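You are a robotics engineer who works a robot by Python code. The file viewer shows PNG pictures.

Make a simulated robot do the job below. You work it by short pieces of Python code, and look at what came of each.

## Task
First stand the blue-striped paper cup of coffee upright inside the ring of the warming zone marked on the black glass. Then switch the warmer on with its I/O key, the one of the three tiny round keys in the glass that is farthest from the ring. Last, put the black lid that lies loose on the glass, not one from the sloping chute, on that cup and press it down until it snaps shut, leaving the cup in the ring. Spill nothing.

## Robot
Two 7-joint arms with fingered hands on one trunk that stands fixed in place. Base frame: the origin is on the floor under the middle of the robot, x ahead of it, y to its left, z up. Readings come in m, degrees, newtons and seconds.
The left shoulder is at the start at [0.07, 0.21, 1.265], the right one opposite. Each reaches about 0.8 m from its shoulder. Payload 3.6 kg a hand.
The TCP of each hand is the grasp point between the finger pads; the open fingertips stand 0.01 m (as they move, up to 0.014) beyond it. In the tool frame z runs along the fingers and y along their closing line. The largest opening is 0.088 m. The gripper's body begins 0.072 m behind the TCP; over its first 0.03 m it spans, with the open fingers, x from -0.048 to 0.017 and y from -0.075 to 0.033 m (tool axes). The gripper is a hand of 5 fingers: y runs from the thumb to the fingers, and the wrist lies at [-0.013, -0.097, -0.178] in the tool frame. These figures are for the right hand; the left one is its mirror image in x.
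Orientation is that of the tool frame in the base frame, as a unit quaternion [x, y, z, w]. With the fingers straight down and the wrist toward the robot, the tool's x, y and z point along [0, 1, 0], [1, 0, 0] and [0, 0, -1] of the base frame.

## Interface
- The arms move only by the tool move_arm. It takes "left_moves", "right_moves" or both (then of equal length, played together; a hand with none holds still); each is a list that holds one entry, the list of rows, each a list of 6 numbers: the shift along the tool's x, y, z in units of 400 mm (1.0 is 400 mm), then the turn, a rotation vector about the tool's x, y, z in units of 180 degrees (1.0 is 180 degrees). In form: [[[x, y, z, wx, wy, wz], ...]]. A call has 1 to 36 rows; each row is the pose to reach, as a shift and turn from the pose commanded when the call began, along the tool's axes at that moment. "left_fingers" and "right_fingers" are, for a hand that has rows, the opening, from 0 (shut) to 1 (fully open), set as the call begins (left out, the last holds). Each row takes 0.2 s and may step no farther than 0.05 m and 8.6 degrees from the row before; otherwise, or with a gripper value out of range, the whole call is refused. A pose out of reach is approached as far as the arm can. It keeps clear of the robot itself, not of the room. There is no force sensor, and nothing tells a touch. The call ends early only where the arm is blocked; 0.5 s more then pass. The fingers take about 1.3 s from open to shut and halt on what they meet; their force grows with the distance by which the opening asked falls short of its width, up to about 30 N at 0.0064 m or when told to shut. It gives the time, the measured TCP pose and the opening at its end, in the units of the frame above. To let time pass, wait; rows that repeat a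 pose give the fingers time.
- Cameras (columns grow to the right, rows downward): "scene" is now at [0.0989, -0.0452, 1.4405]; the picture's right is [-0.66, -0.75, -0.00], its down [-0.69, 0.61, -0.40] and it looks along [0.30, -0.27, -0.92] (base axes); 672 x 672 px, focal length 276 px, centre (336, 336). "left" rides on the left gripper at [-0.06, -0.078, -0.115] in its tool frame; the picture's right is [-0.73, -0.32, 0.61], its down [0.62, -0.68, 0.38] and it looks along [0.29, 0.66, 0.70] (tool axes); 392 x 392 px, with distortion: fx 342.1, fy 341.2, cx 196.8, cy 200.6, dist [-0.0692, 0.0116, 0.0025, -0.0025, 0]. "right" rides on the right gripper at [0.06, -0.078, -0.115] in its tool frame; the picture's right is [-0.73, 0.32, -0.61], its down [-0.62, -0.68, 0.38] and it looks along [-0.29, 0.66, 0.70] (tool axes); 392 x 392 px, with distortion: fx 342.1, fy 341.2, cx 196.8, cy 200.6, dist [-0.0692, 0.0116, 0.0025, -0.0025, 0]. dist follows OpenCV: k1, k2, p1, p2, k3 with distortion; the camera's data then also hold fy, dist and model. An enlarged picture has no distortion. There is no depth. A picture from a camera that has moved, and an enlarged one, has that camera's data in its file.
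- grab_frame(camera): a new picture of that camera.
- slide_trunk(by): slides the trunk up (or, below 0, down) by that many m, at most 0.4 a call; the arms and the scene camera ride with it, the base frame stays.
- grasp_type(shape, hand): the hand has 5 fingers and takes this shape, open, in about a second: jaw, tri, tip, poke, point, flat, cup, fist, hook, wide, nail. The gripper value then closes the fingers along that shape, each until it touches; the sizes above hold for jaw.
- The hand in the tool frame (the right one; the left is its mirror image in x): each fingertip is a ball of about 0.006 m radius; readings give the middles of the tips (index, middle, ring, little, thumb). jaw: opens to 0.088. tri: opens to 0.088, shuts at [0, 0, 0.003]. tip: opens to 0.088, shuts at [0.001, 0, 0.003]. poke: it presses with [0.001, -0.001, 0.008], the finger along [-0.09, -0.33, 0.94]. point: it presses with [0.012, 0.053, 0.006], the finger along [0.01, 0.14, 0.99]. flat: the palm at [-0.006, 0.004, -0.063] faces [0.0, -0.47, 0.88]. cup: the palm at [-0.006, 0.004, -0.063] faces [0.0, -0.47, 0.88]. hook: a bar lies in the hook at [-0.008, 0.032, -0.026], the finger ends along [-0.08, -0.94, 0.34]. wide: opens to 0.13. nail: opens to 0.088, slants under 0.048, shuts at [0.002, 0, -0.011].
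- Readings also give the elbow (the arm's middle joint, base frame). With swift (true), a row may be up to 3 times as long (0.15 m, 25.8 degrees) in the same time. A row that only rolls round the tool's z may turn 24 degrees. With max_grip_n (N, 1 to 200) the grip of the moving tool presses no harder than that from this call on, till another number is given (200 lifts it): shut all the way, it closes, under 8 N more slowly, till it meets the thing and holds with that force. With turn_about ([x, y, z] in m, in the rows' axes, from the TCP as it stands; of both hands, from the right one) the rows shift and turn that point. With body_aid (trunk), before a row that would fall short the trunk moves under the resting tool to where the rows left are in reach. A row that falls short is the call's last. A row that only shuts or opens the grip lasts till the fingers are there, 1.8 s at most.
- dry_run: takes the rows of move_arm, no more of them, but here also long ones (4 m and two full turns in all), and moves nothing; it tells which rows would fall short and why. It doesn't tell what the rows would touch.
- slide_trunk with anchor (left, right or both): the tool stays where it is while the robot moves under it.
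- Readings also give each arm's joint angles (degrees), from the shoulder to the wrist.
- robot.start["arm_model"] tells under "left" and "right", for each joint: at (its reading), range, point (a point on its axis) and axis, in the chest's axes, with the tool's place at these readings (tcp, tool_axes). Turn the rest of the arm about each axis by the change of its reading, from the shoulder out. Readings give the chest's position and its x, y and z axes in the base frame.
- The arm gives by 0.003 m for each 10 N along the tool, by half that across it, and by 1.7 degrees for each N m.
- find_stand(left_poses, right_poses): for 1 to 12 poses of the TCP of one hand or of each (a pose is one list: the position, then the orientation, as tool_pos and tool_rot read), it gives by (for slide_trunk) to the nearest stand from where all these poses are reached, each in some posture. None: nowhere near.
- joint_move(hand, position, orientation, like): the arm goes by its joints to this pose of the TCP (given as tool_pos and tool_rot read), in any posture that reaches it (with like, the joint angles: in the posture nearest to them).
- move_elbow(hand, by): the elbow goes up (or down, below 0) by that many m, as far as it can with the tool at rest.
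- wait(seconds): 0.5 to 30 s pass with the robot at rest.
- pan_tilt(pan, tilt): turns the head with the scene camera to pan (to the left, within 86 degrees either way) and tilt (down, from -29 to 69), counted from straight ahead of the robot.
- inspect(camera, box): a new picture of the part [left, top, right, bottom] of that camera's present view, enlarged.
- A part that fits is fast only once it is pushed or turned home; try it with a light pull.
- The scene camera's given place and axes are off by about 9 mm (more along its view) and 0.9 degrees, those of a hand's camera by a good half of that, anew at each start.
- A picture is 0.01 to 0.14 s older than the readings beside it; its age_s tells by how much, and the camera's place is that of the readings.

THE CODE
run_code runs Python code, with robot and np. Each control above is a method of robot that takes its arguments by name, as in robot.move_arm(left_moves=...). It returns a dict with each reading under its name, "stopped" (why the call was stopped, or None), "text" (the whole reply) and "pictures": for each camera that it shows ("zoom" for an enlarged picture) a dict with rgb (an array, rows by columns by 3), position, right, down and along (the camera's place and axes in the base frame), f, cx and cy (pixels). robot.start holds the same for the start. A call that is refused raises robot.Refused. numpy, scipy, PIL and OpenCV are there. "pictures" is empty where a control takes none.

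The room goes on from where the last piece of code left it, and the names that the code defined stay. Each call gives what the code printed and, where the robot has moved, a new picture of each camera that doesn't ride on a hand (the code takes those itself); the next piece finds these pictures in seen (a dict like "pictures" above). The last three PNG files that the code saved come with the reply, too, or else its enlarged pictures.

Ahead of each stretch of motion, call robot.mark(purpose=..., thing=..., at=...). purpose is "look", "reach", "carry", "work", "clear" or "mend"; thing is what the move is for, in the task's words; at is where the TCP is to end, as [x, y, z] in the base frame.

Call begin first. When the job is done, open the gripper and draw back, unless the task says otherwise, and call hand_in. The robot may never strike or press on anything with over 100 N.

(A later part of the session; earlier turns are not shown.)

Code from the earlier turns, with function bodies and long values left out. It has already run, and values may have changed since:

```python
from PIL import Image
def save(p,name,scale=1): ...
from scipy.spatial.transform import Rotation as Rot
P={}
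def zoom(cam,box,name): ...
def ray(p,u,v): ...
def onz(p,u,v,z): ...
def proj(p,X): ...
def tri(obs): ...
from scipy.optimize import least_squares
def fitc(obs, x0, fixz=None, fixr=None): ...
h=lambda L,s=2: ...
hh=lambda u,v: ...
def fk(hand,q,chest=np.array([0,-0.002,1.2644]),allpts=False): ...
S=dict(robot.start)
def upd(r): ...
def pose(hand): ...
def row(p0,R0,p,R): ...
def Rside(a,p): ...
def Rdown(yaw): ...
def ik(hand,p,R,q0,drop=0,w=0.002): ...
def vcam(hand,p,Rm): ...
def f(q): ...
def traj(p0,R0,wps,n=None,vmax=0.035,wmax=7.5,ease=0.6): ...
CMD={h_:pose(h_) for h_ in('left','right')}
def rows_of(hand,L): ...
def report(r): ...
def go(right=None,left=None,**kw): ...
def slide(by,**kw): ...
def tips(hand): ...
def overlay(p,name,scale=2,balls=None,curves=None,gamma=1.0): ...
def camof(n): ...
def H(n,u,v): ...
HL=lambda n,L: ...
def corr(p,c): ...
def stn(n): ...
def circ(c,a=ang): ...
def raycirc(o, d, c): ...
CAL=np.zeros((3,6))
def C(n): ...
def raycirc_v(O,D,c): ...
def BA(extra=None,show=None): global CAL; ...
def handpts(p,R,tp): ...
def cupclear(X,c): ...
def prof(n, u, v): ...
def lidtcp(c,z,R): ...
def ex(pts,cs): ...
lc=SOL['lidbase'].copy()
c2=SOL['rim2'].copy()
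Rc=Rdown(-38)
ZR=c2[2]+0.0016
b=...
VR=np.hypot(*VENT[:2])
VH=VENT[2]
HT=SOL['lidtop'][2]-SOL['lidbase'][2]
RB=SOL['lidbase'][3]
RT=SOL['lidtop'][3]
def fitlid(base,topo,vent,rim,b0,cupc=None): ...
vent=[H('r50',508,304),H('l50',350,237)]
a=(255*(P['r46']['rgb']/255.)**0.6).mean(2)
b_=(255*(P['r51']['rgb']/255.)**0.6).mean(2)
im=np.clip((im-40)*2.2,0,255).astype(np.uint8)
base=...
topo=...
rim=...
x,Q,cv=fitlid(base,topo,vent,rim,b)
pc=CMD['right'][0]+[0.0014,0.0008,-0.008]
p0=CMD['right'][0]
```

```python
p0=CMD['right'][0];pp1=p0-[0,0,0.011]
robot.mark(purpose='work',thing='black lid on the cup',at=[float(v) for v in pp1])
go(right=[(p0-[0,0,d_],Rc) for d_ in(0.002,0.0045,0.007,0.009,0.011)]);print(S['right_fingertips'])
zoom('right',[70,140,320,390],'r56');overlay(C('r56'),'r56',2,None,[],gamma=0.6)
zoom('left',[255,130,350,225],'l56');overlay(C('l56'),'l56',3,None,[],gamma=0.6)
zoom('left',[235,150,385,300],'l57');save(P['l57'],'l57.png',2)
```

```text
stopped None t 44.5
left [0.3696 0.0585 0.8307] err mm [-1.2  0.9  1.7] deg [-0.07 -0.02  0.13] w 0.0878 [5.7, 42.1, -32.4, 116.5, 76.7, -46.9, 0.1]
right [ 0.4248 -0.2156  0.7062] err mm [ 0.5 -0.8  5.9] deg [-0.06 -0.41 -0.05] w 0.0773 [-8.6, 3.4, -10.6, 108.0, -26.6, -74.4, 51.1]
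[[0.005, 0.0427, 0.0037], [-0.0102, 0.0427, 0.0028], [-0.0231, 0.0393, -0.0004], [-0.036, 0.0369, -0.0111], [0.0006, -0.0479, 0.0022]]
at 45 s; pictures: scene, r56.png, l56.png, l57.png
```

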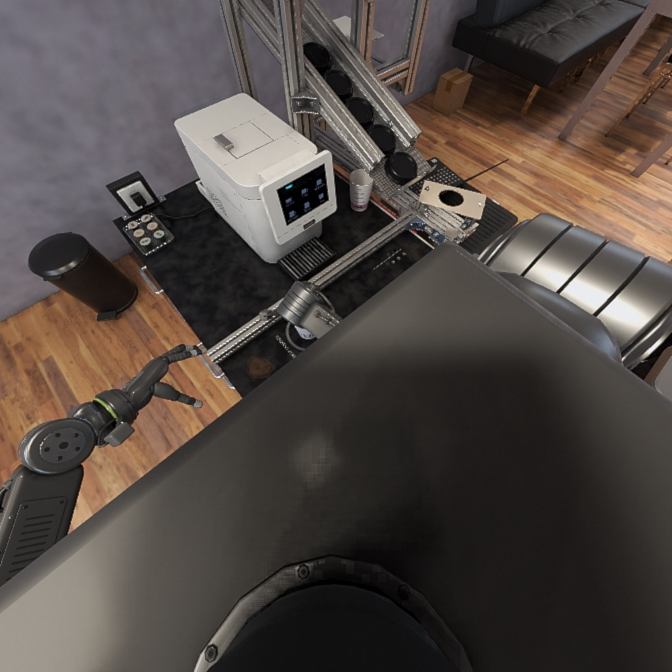

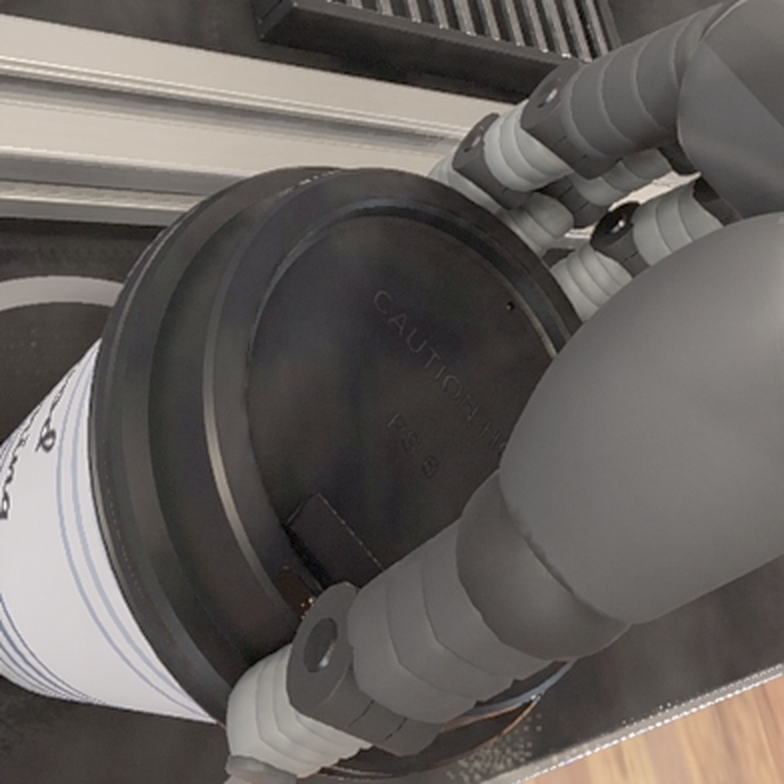

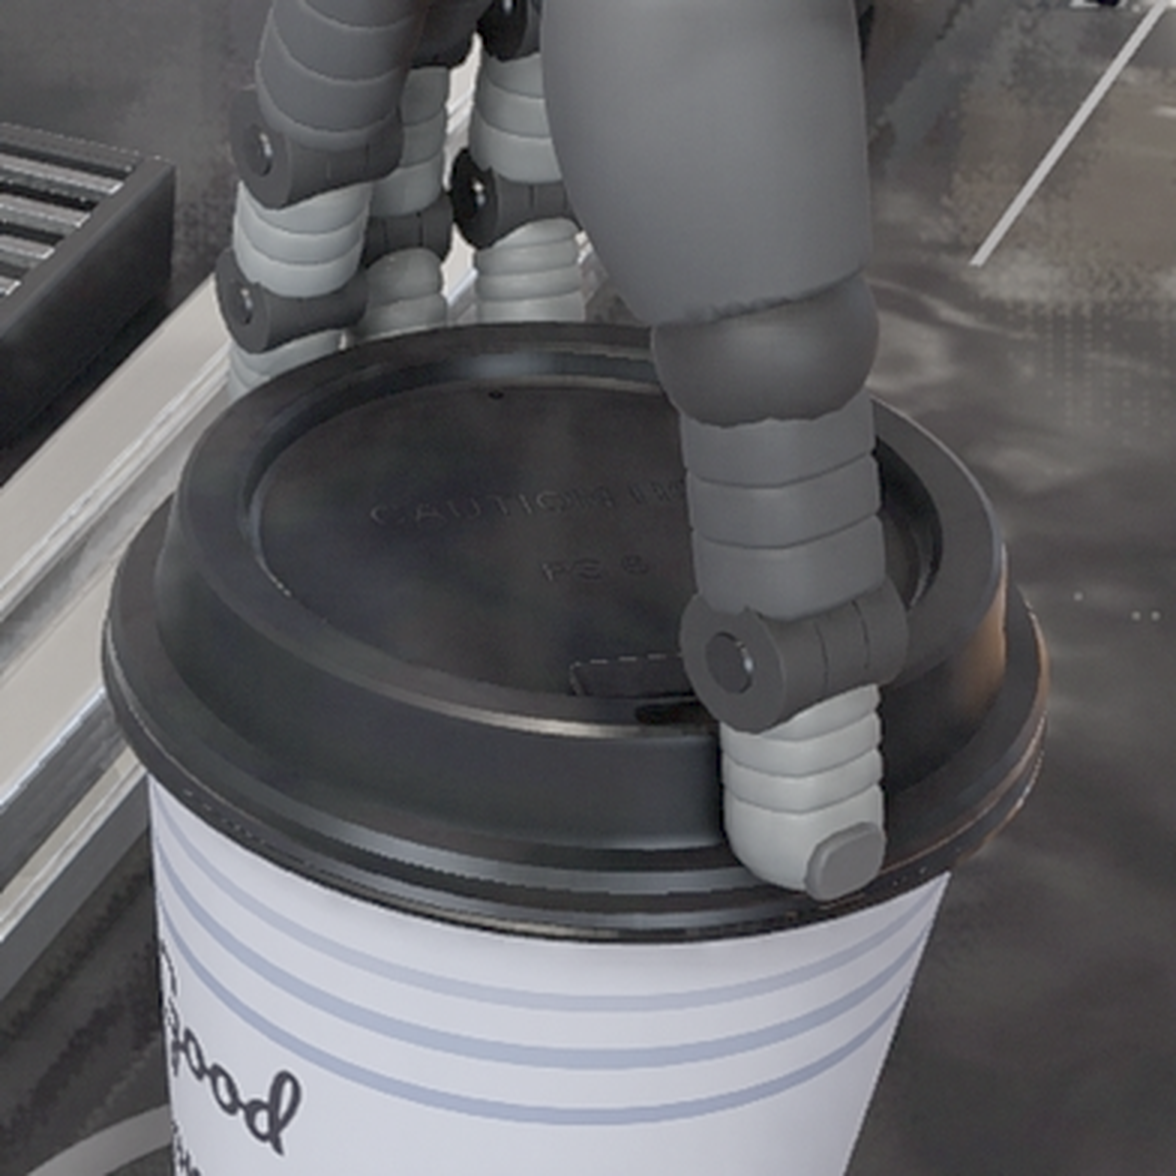

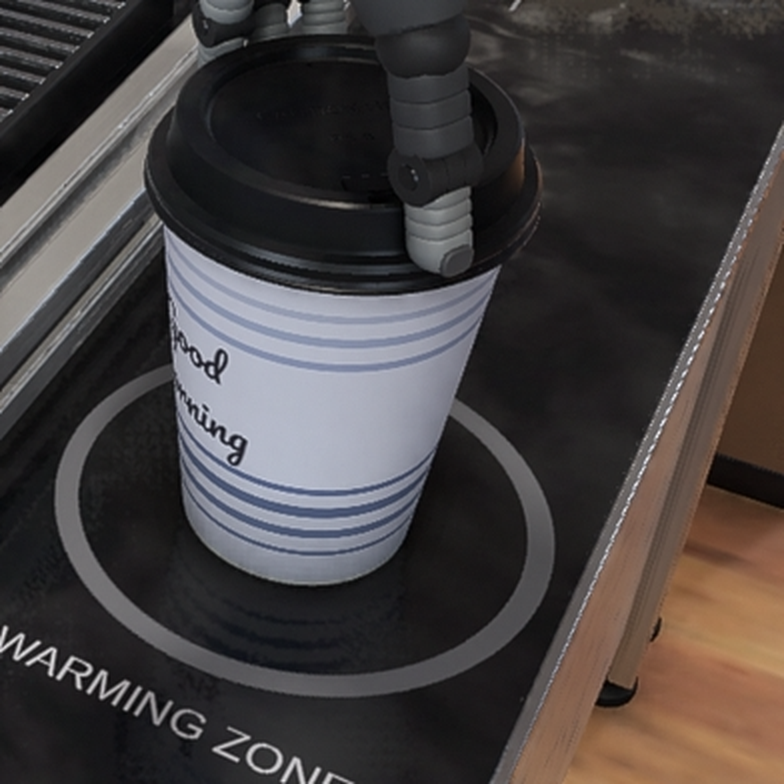

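```python
p0=CMD['right'][0];pp2=p0-[0,0,0.005]
robot.mark(purpose='work',thing='black lid on the cup',at=[float(v) for v in pp2])
go(right=[(p0-[0,0,d_],Rc) for d_ in(0.002,0.0038,0.005)]);print(S['right_fingertips'])
zoom('right',[70,140,320,390],'r58');overlay(C('r58'),'r58',2,None,[],gamma=0.6)
zoom('left',[255,130,350,225],'l58');overlay(C('l58'),'l58',3,None,[],gamma=0.6)
zoom('left',[235,150,385,300],'l59');save(P['l59'],'l59.png',2)
```

```text
stopped None t 45.4
left [0.3695 0.0586 0.8308] err mm [-1.3  1.   1.8] deg [-0.07 -0.02  0.13] w 0.0878 [5.7, 42.1, -32.4, 116.6, 76.6, -46.9, 0.1]
right [ 0.4253 -0.2159  0.7029] err mm [ 1.  -1.1  7.6] deg [-0.42 -0.71 -0.05] w 0.0771 [-8.7, 3.4, -10.7, 107.3, -27.1, -73.5, 51.6]
[[0.005, 0.0427, 0.0037], [-0.0102, 0.0427, 0.0028], [-0.0231, 0.0393, -0.0004], [-0.036, 0.0369, -0.0111], [0.0006, -0.0479, 0.0022]]
at 45 s; pictures: scene, r58.png, l58.png, l59.png
```

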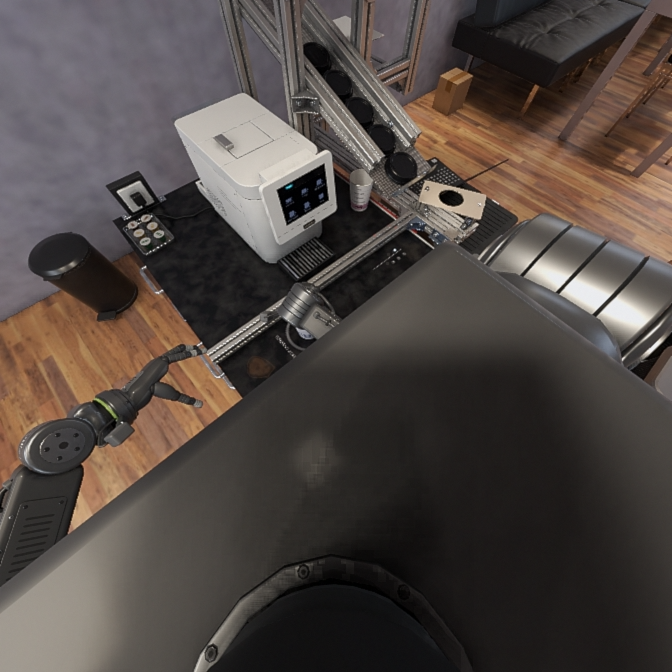

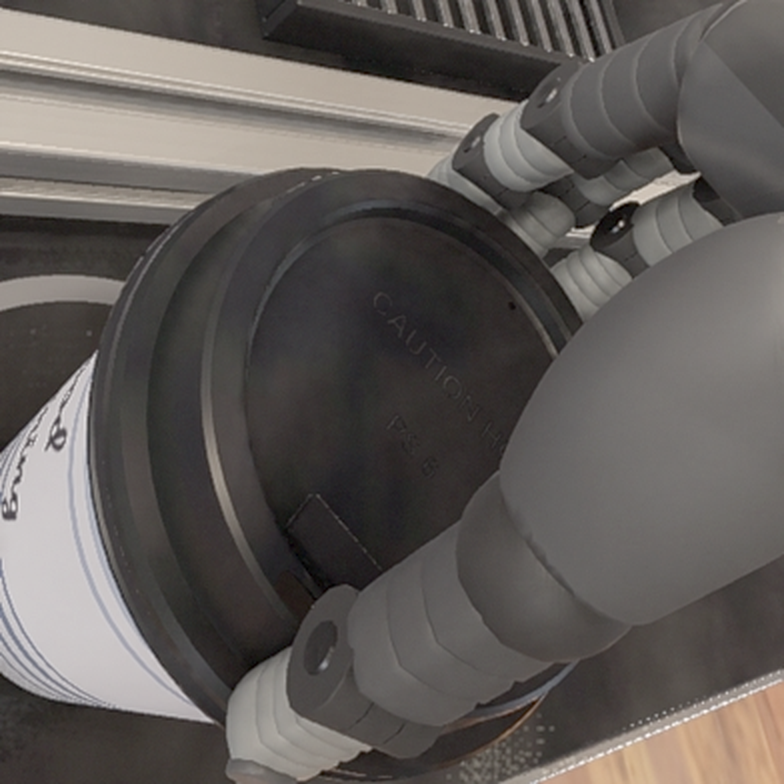

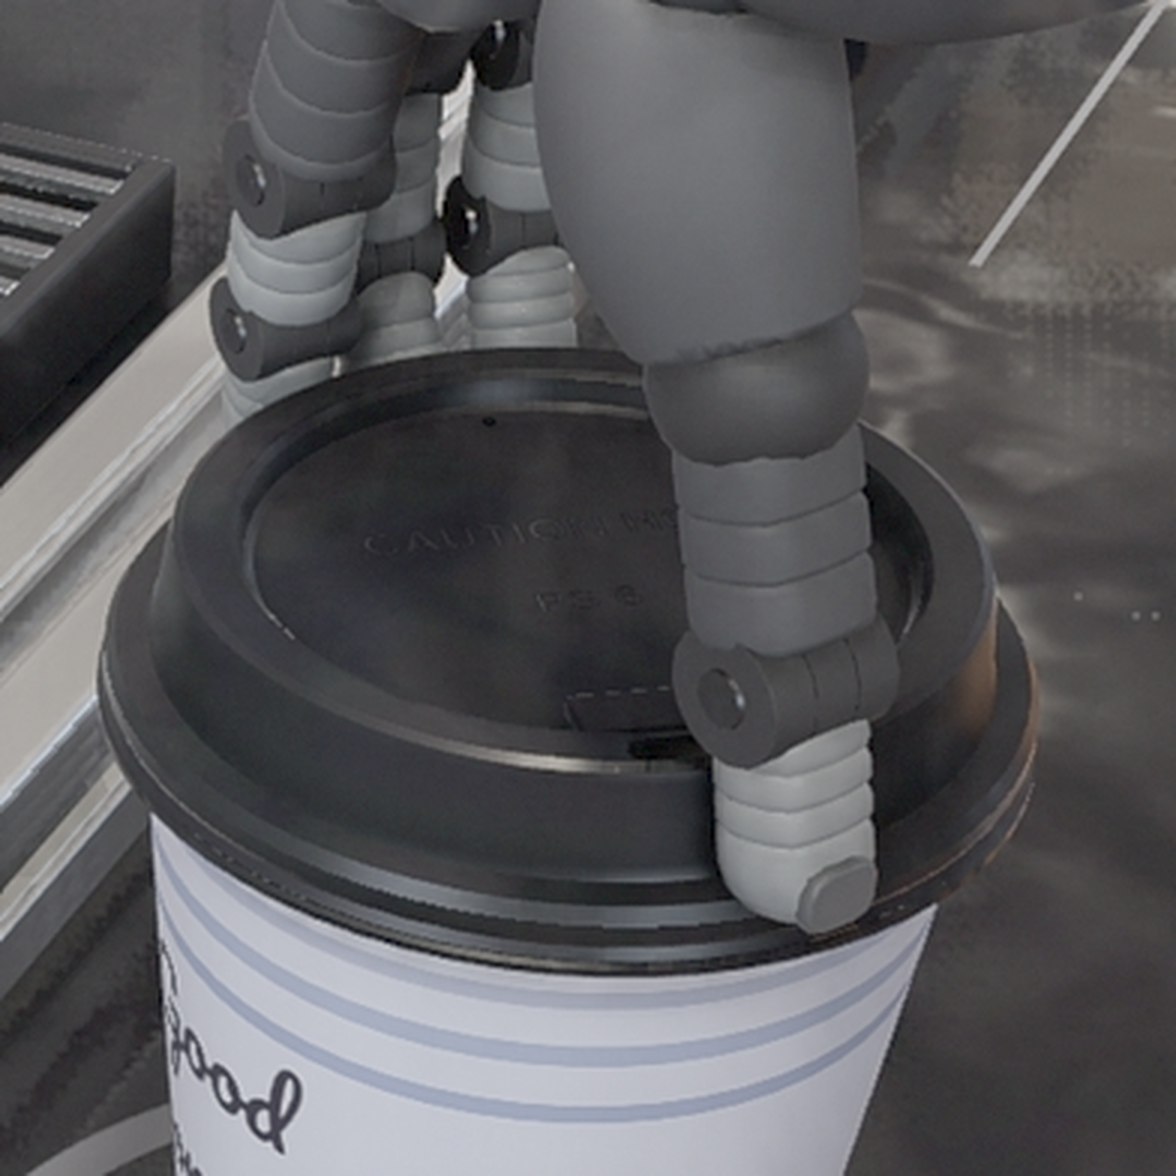

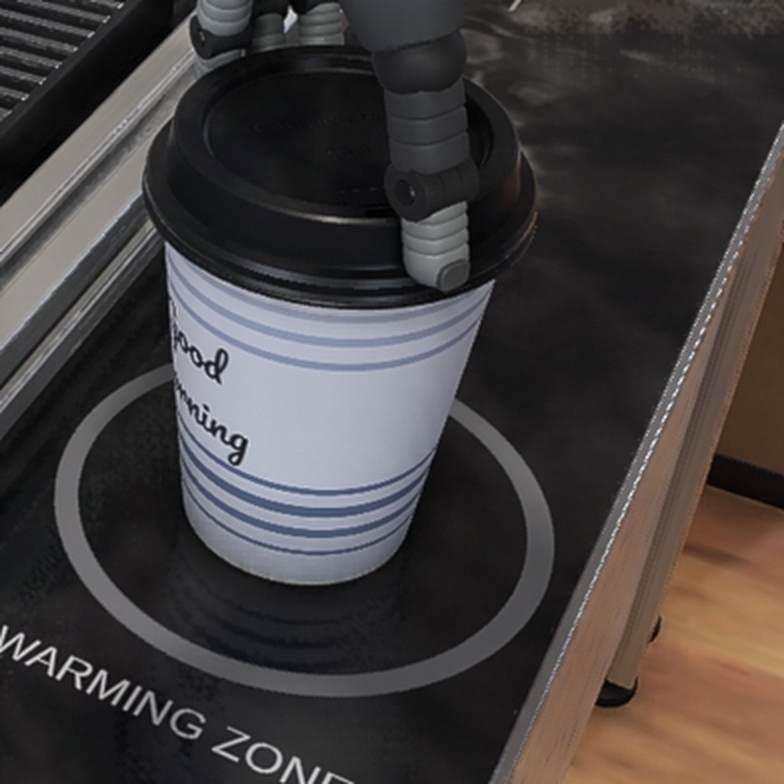

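```python
H3=lambda n,L:[(n,(u+0.5)/3-0.5,(v+0.5)/3-0.5) for u,v in L]
def seat(n,base,topo,ventp,q,free=False):
    def rays(L):
        r=[ray(q,u,v) for _,u,v in L];return np.array([a for a,b in r]),np.array([b for a,b in r])
    def res(y):
        Rm=Rot.from_rotvec([y[3],y[4],0]).as_matrix();out=[]
        for L,c in((base,[0,0,0.0003,RB]),(topo,[0,0,HT,RT])):
            O,D=rays(L);out.append(raycirc_v((O-y[:3])@Rm,D@Rm,np.array(c))[0]/0.0003)
        out.append([(y[1]-c2[1])/0.0002,(y[0]-c2[0])/0.003]);return np.concatenate(out)
    s=least_squares(res,np.r_[c2[:2],0.69,0,0],x_scale=0.001)
    print(n,'base - rim top mm',np.round((s.x[:3]-np.r_[c2[:2],ZR])*1000,2),'tilt',np.round(np.degrees(s.x[3:]),2),round(s.cost,1));return s.x
def camlike(n,ref):
    q=dict(P[n])
    for k in('position','right','down','along'): q[k]=ref[k]
    return q
seat('l54',H3('l54',[(135,715),(240,812),(400,882),(620,912),(800,893),(970,828),(1040,755)]),H3('l54',[(183,460),(240,368),(350,308),(560,281),(900,362),(985,440),(1020,520),(600,705)]),None,camlike('l54',Q['l50']))
seat('l56',H3('l56',[(130,752),(240,848),(400,915),(620,944),(800,927),(950,870),(1030,785)]),H3('l56',[(176,495),(235,402),(350,345),(560,321),(890,402),(975,480),(1006,555),(590,738)]),None,camlike('l56',Q['l50']))
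seat('l58',H3('l58',[(125,778),(240,880),(400,948),(600,976),(790,958),(935,903),(1020,815)]),H3('l58',[(170,525),(228,432),(345,372),(550,347),(880,432),(965,510),(997,590),(580,773)]),None,camlike('l58',Q['l50']))
zoom('left',[258,165,323,230],'l60');overlay(P['l60'],'l60',2,gamma=0.6)
```

```text
l54 base - rim top mm [-0.34  0.04  0.91] tilt [-0.43  0.43] 4.6
l56 base - rim top mm [ 0.12  0.07 -3.73] tilt [0.27 0.51] 4.5
l58 base - rim top mm [ 0.51  0.06 -7.42] tilt [-0.02  0.18] 3.0
at 45 s; pictures: l60.png
```

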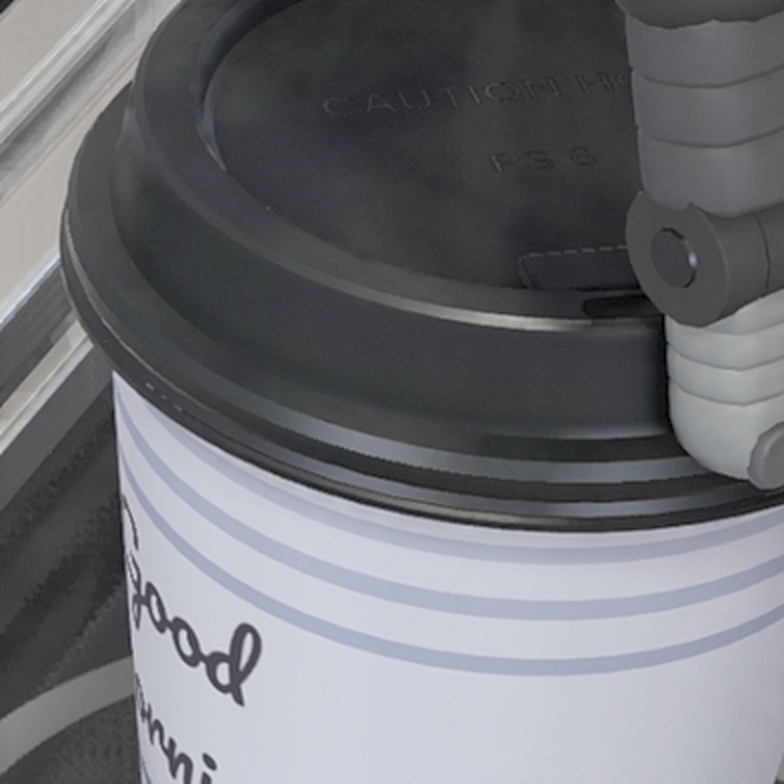

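```python
p0=CMD['right'][0]
pret=np.array([0.37,-0.33,0.78])
robot.mark(purpose='clear',thing='black lid on the cup',at=[float(v) for v in pret])
go(right=[(p0+[0,0,0.004],Rc),(p0+[0,0,0.007],Rc)])
zoom('left',[255,130,350,225],'l61');overlay(C('l61'),'l61',3,None,[],gamma=0.6)
```

```text
stopped None t 46.2
left [0.3704 0.0596 0.8313] err mm [-0.4  2.   2.3] deg [-0.07 -0.02  0.13] w 0.0878 [5.8, 42.1, -32.4, 116.6, 76.6, -47.0, 0.2]
right [ 0.4245 -0.2169  0.7048] err mm [ 0.2 -2.1  2.5] deg [-0.11 -0.31  0.1 ] w 0.0769 [-8.7, 3.3, -10.7, 107.7, -26.9, -74.0, 51.3]
at 46 s; pictures: scene, l61.png
```

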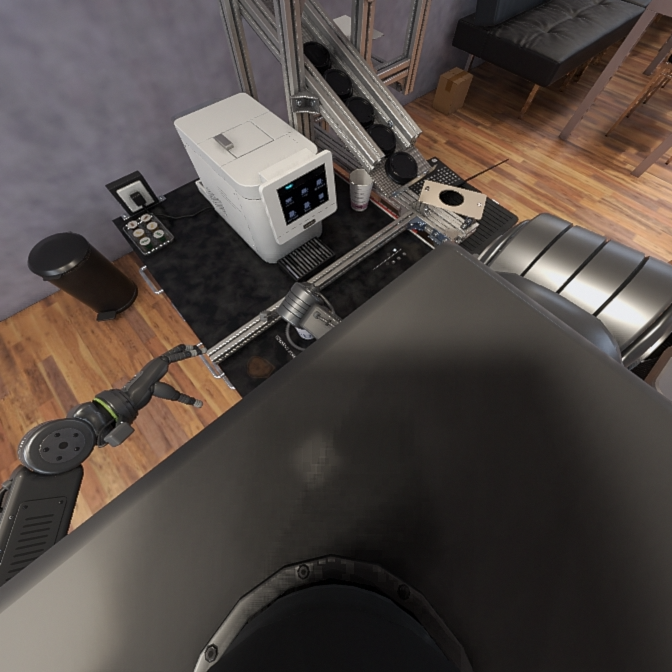

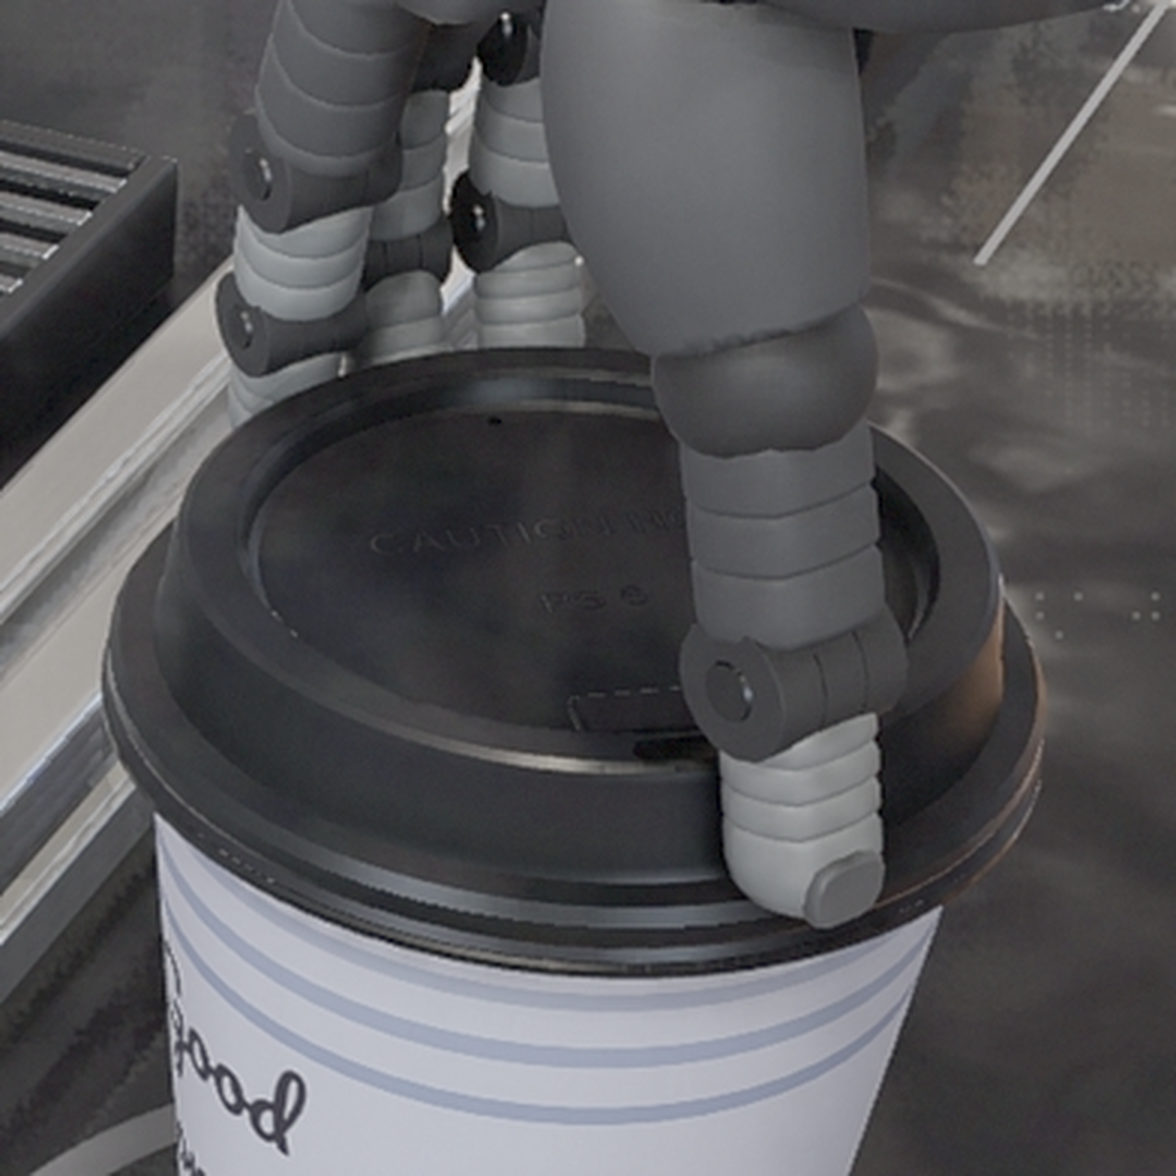

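```python
p0=CMD['right'][0]
Rr=Rdown(-30)*Rot.from_rotvec([-np.radians(20),0,0])
pret=np.array([0.35,-0.37,0.77])
L1=[(p0+[0,0,0.001],Rc),(p0+[0,0,0.002],Rc),(p0+[0,0,0.003],Rc),(p0+[0,0,0.004],Rc)]
L2=traj(*L1[-1],[(p0+[-0.002,-0.002,0.048],Rc*Rot.from_rotvec([-np.radians(3),0,0])),(p0+[-0.025,-0.06,0.07],Rc*Rot.from_rotvec([-np.radians(11),0,0])),(pret,Rr)],n=10,ease=0.8)
L=L1+L2
op=[[0.0053,0.0574,-0.0033],[-0.0083,0.058,-0.002],[-0.0234,0.0585,-0.0039],[-0.0364,0.0558,-0.0225],[-0.0005,-0.0585,-0.0031]]
def lidclear(X):
    r=np.hypot(X[:,0]-c2[0],X[:,1]-c2[1]);return min(np.hypot(np.maximum(r-rr,0),np.maximum(X[:,2]-zz,0)).min() for rr,zz in((0.047,0.695),(0.042,0.707)))
print([round(float(lidclear(handpts(p,R,op))),3) for p,R in L])
d=robot.dry_run(right_moves=[rows_of('right',L)]);print(d['text'])
if 'every row is in reach' in d['text']:
    robot.mark(purpose='clear',thing='black lid on the cup',at=[float(v) for v in pret])
    go(right=[CMD['right']],right_fingers=0.85)
    assert S['right_grip_width']>0.1
    L2=traj(*CMD['right'],[(p0+[-0.002,-0.002,0.048],Rc*Rot.from_rotvec([-np.radians(3),0,0])),(p0+[-0.025,-0.06,0.07],Rc*Rot.from_rotvec([-np.radians(11),0,0])),(pret,Rr)],n=10,ease=0.8)
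    go(right=L2)
    zoom('left',[255,130,350,225],'l62');overlay(C('l62'),'l62',3,None,[],gamma=0.6)
    zoom('left',[222,110,392,280],'l63');save(P['l63'],'l63.png',2)
    zoom('scene',[260,200,430,370],'s63')
```

```text
[0.016, 0.016, 0.016, 0.016, 0.021, 0.035, 0.049, 0.057, 0.064, 0.076, 0.094, 0.114, 0.13, 0.139]
every row is in reach
right fingertips at the last pose, as now bent (base frame): [[0.389, -0.388, 0.783], [0.381, -0.401, 0.784], [0.371, -0.41, 0.785], [0.359, -0.418, 0.795], [0.312, -0.349, 0.753]]
stopped None t 47.7
left [0.3703 0.0595 0.8312] err mm [-0.5  1.9  2.2] deg [-0.07 -0.02  0.13] w 0.0878 [5.7, 42.2, -32.4, 116.7, 76.6, -46.9, 0.2]
right [ 0.425  -0.2161  0.7027] err mm [ 0.7 -1.3  0.4] deg [ 0.05 -0.1  -0.05] w 0.1121 [-8.7, 3.4, -10.5, 107.6, -26.5, -74.0, 51.2]
stopped None t 50.3
left [0.3711 0.0577 0.8297] err mm [0.3 0.1 0.7] deg [-0.07 -0.02  0.13] w 0.0878 [5.7, 42.1, -32.4, 116.5, 76.7, -46.9, 0.0]
right [ 0.3506 -0.3724  0.7707] err mm [ 0.6 -2.4  0.7] deg [-0.    0.1  -0.06] w 0.112 [-37.4, 23.5, 7.8, 126.7, -20.5, -48.1, 55.7]
at 50 s; pictures: scene, l62.png, l63.png, s63.png
```

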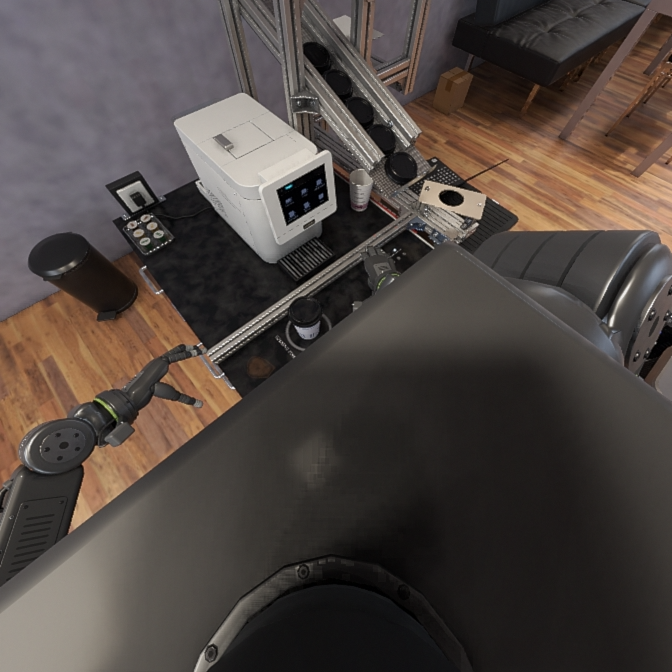

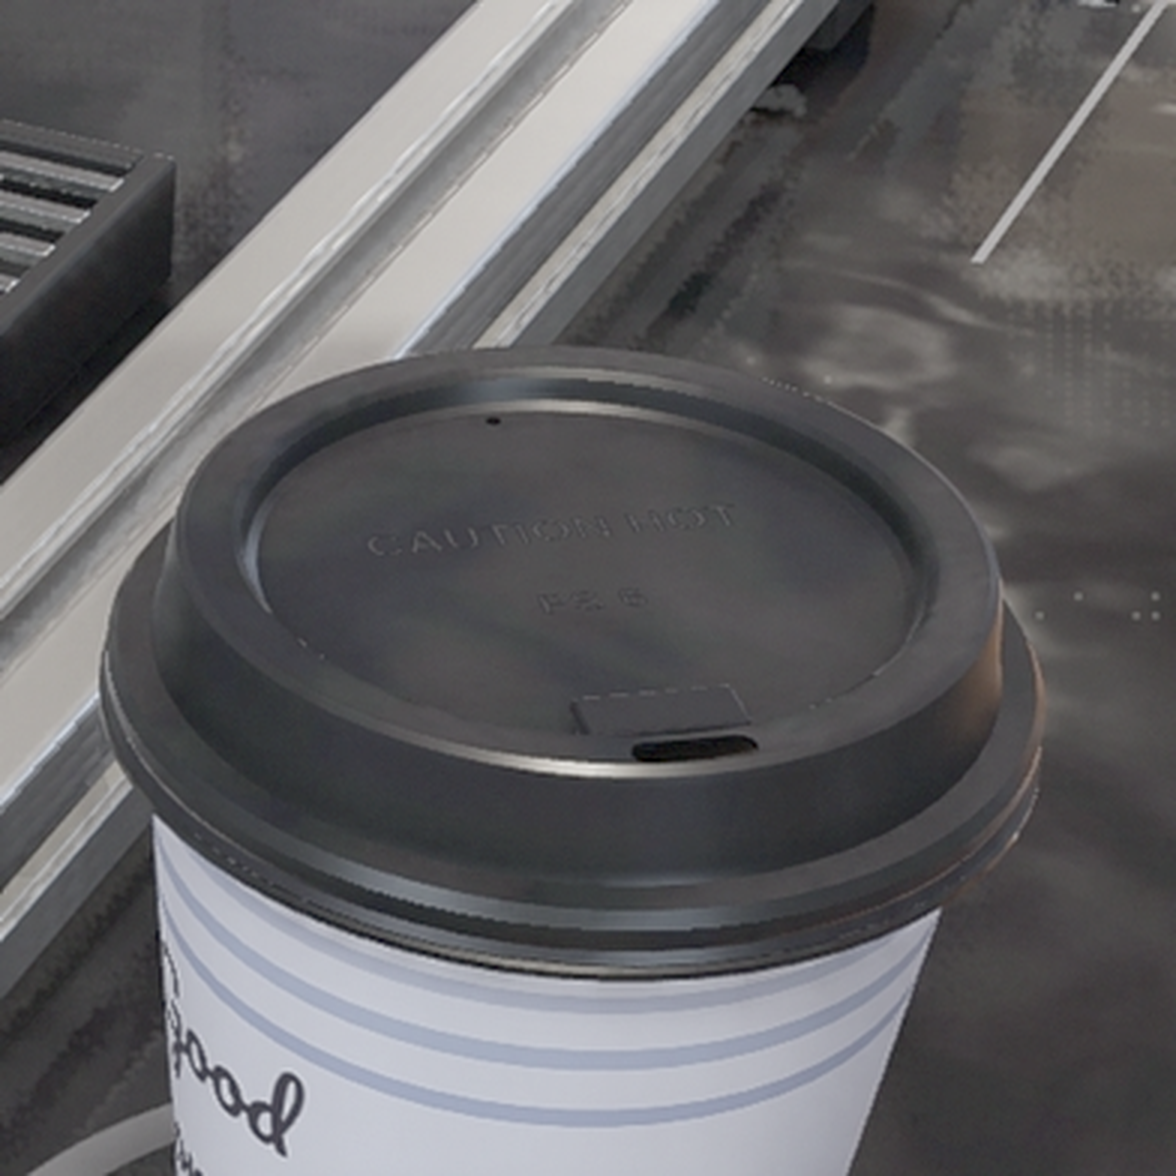

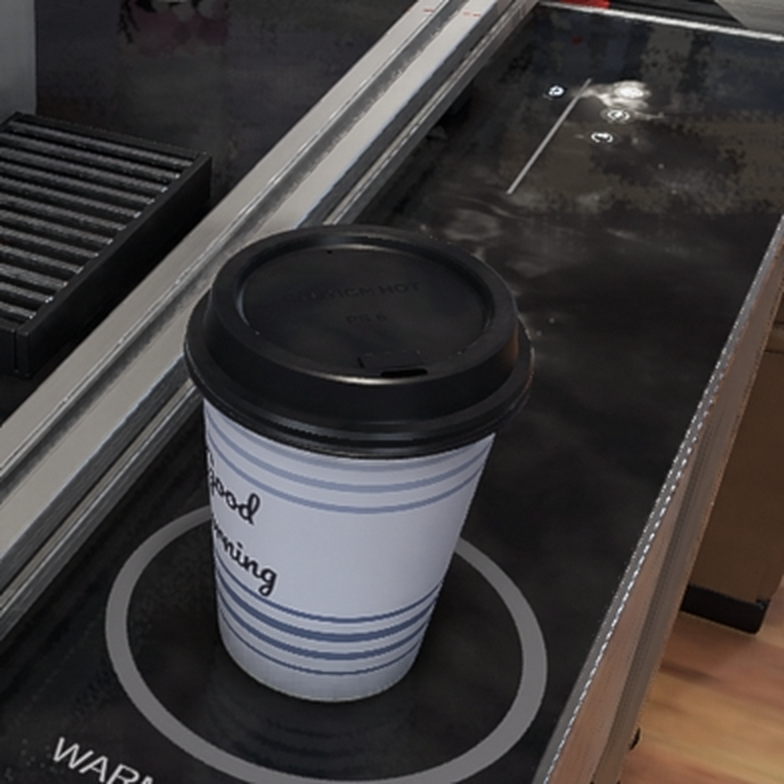

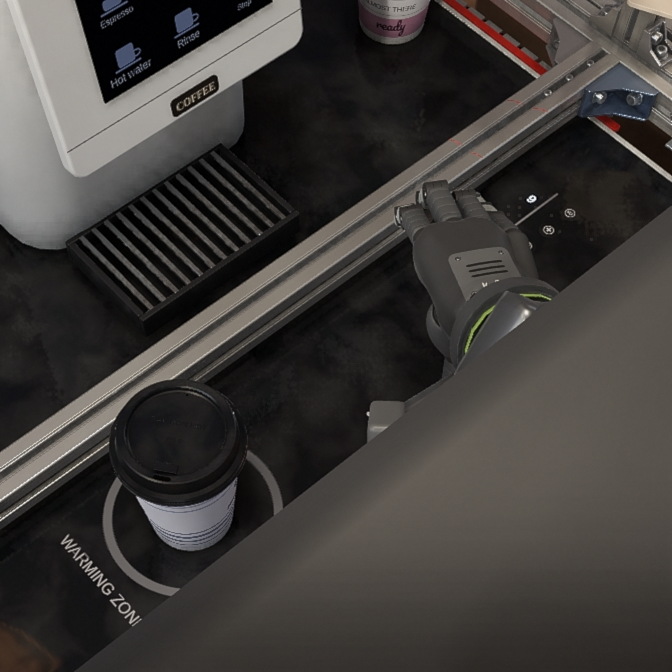

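Request:
hand_in()

```text
Handed in.
```

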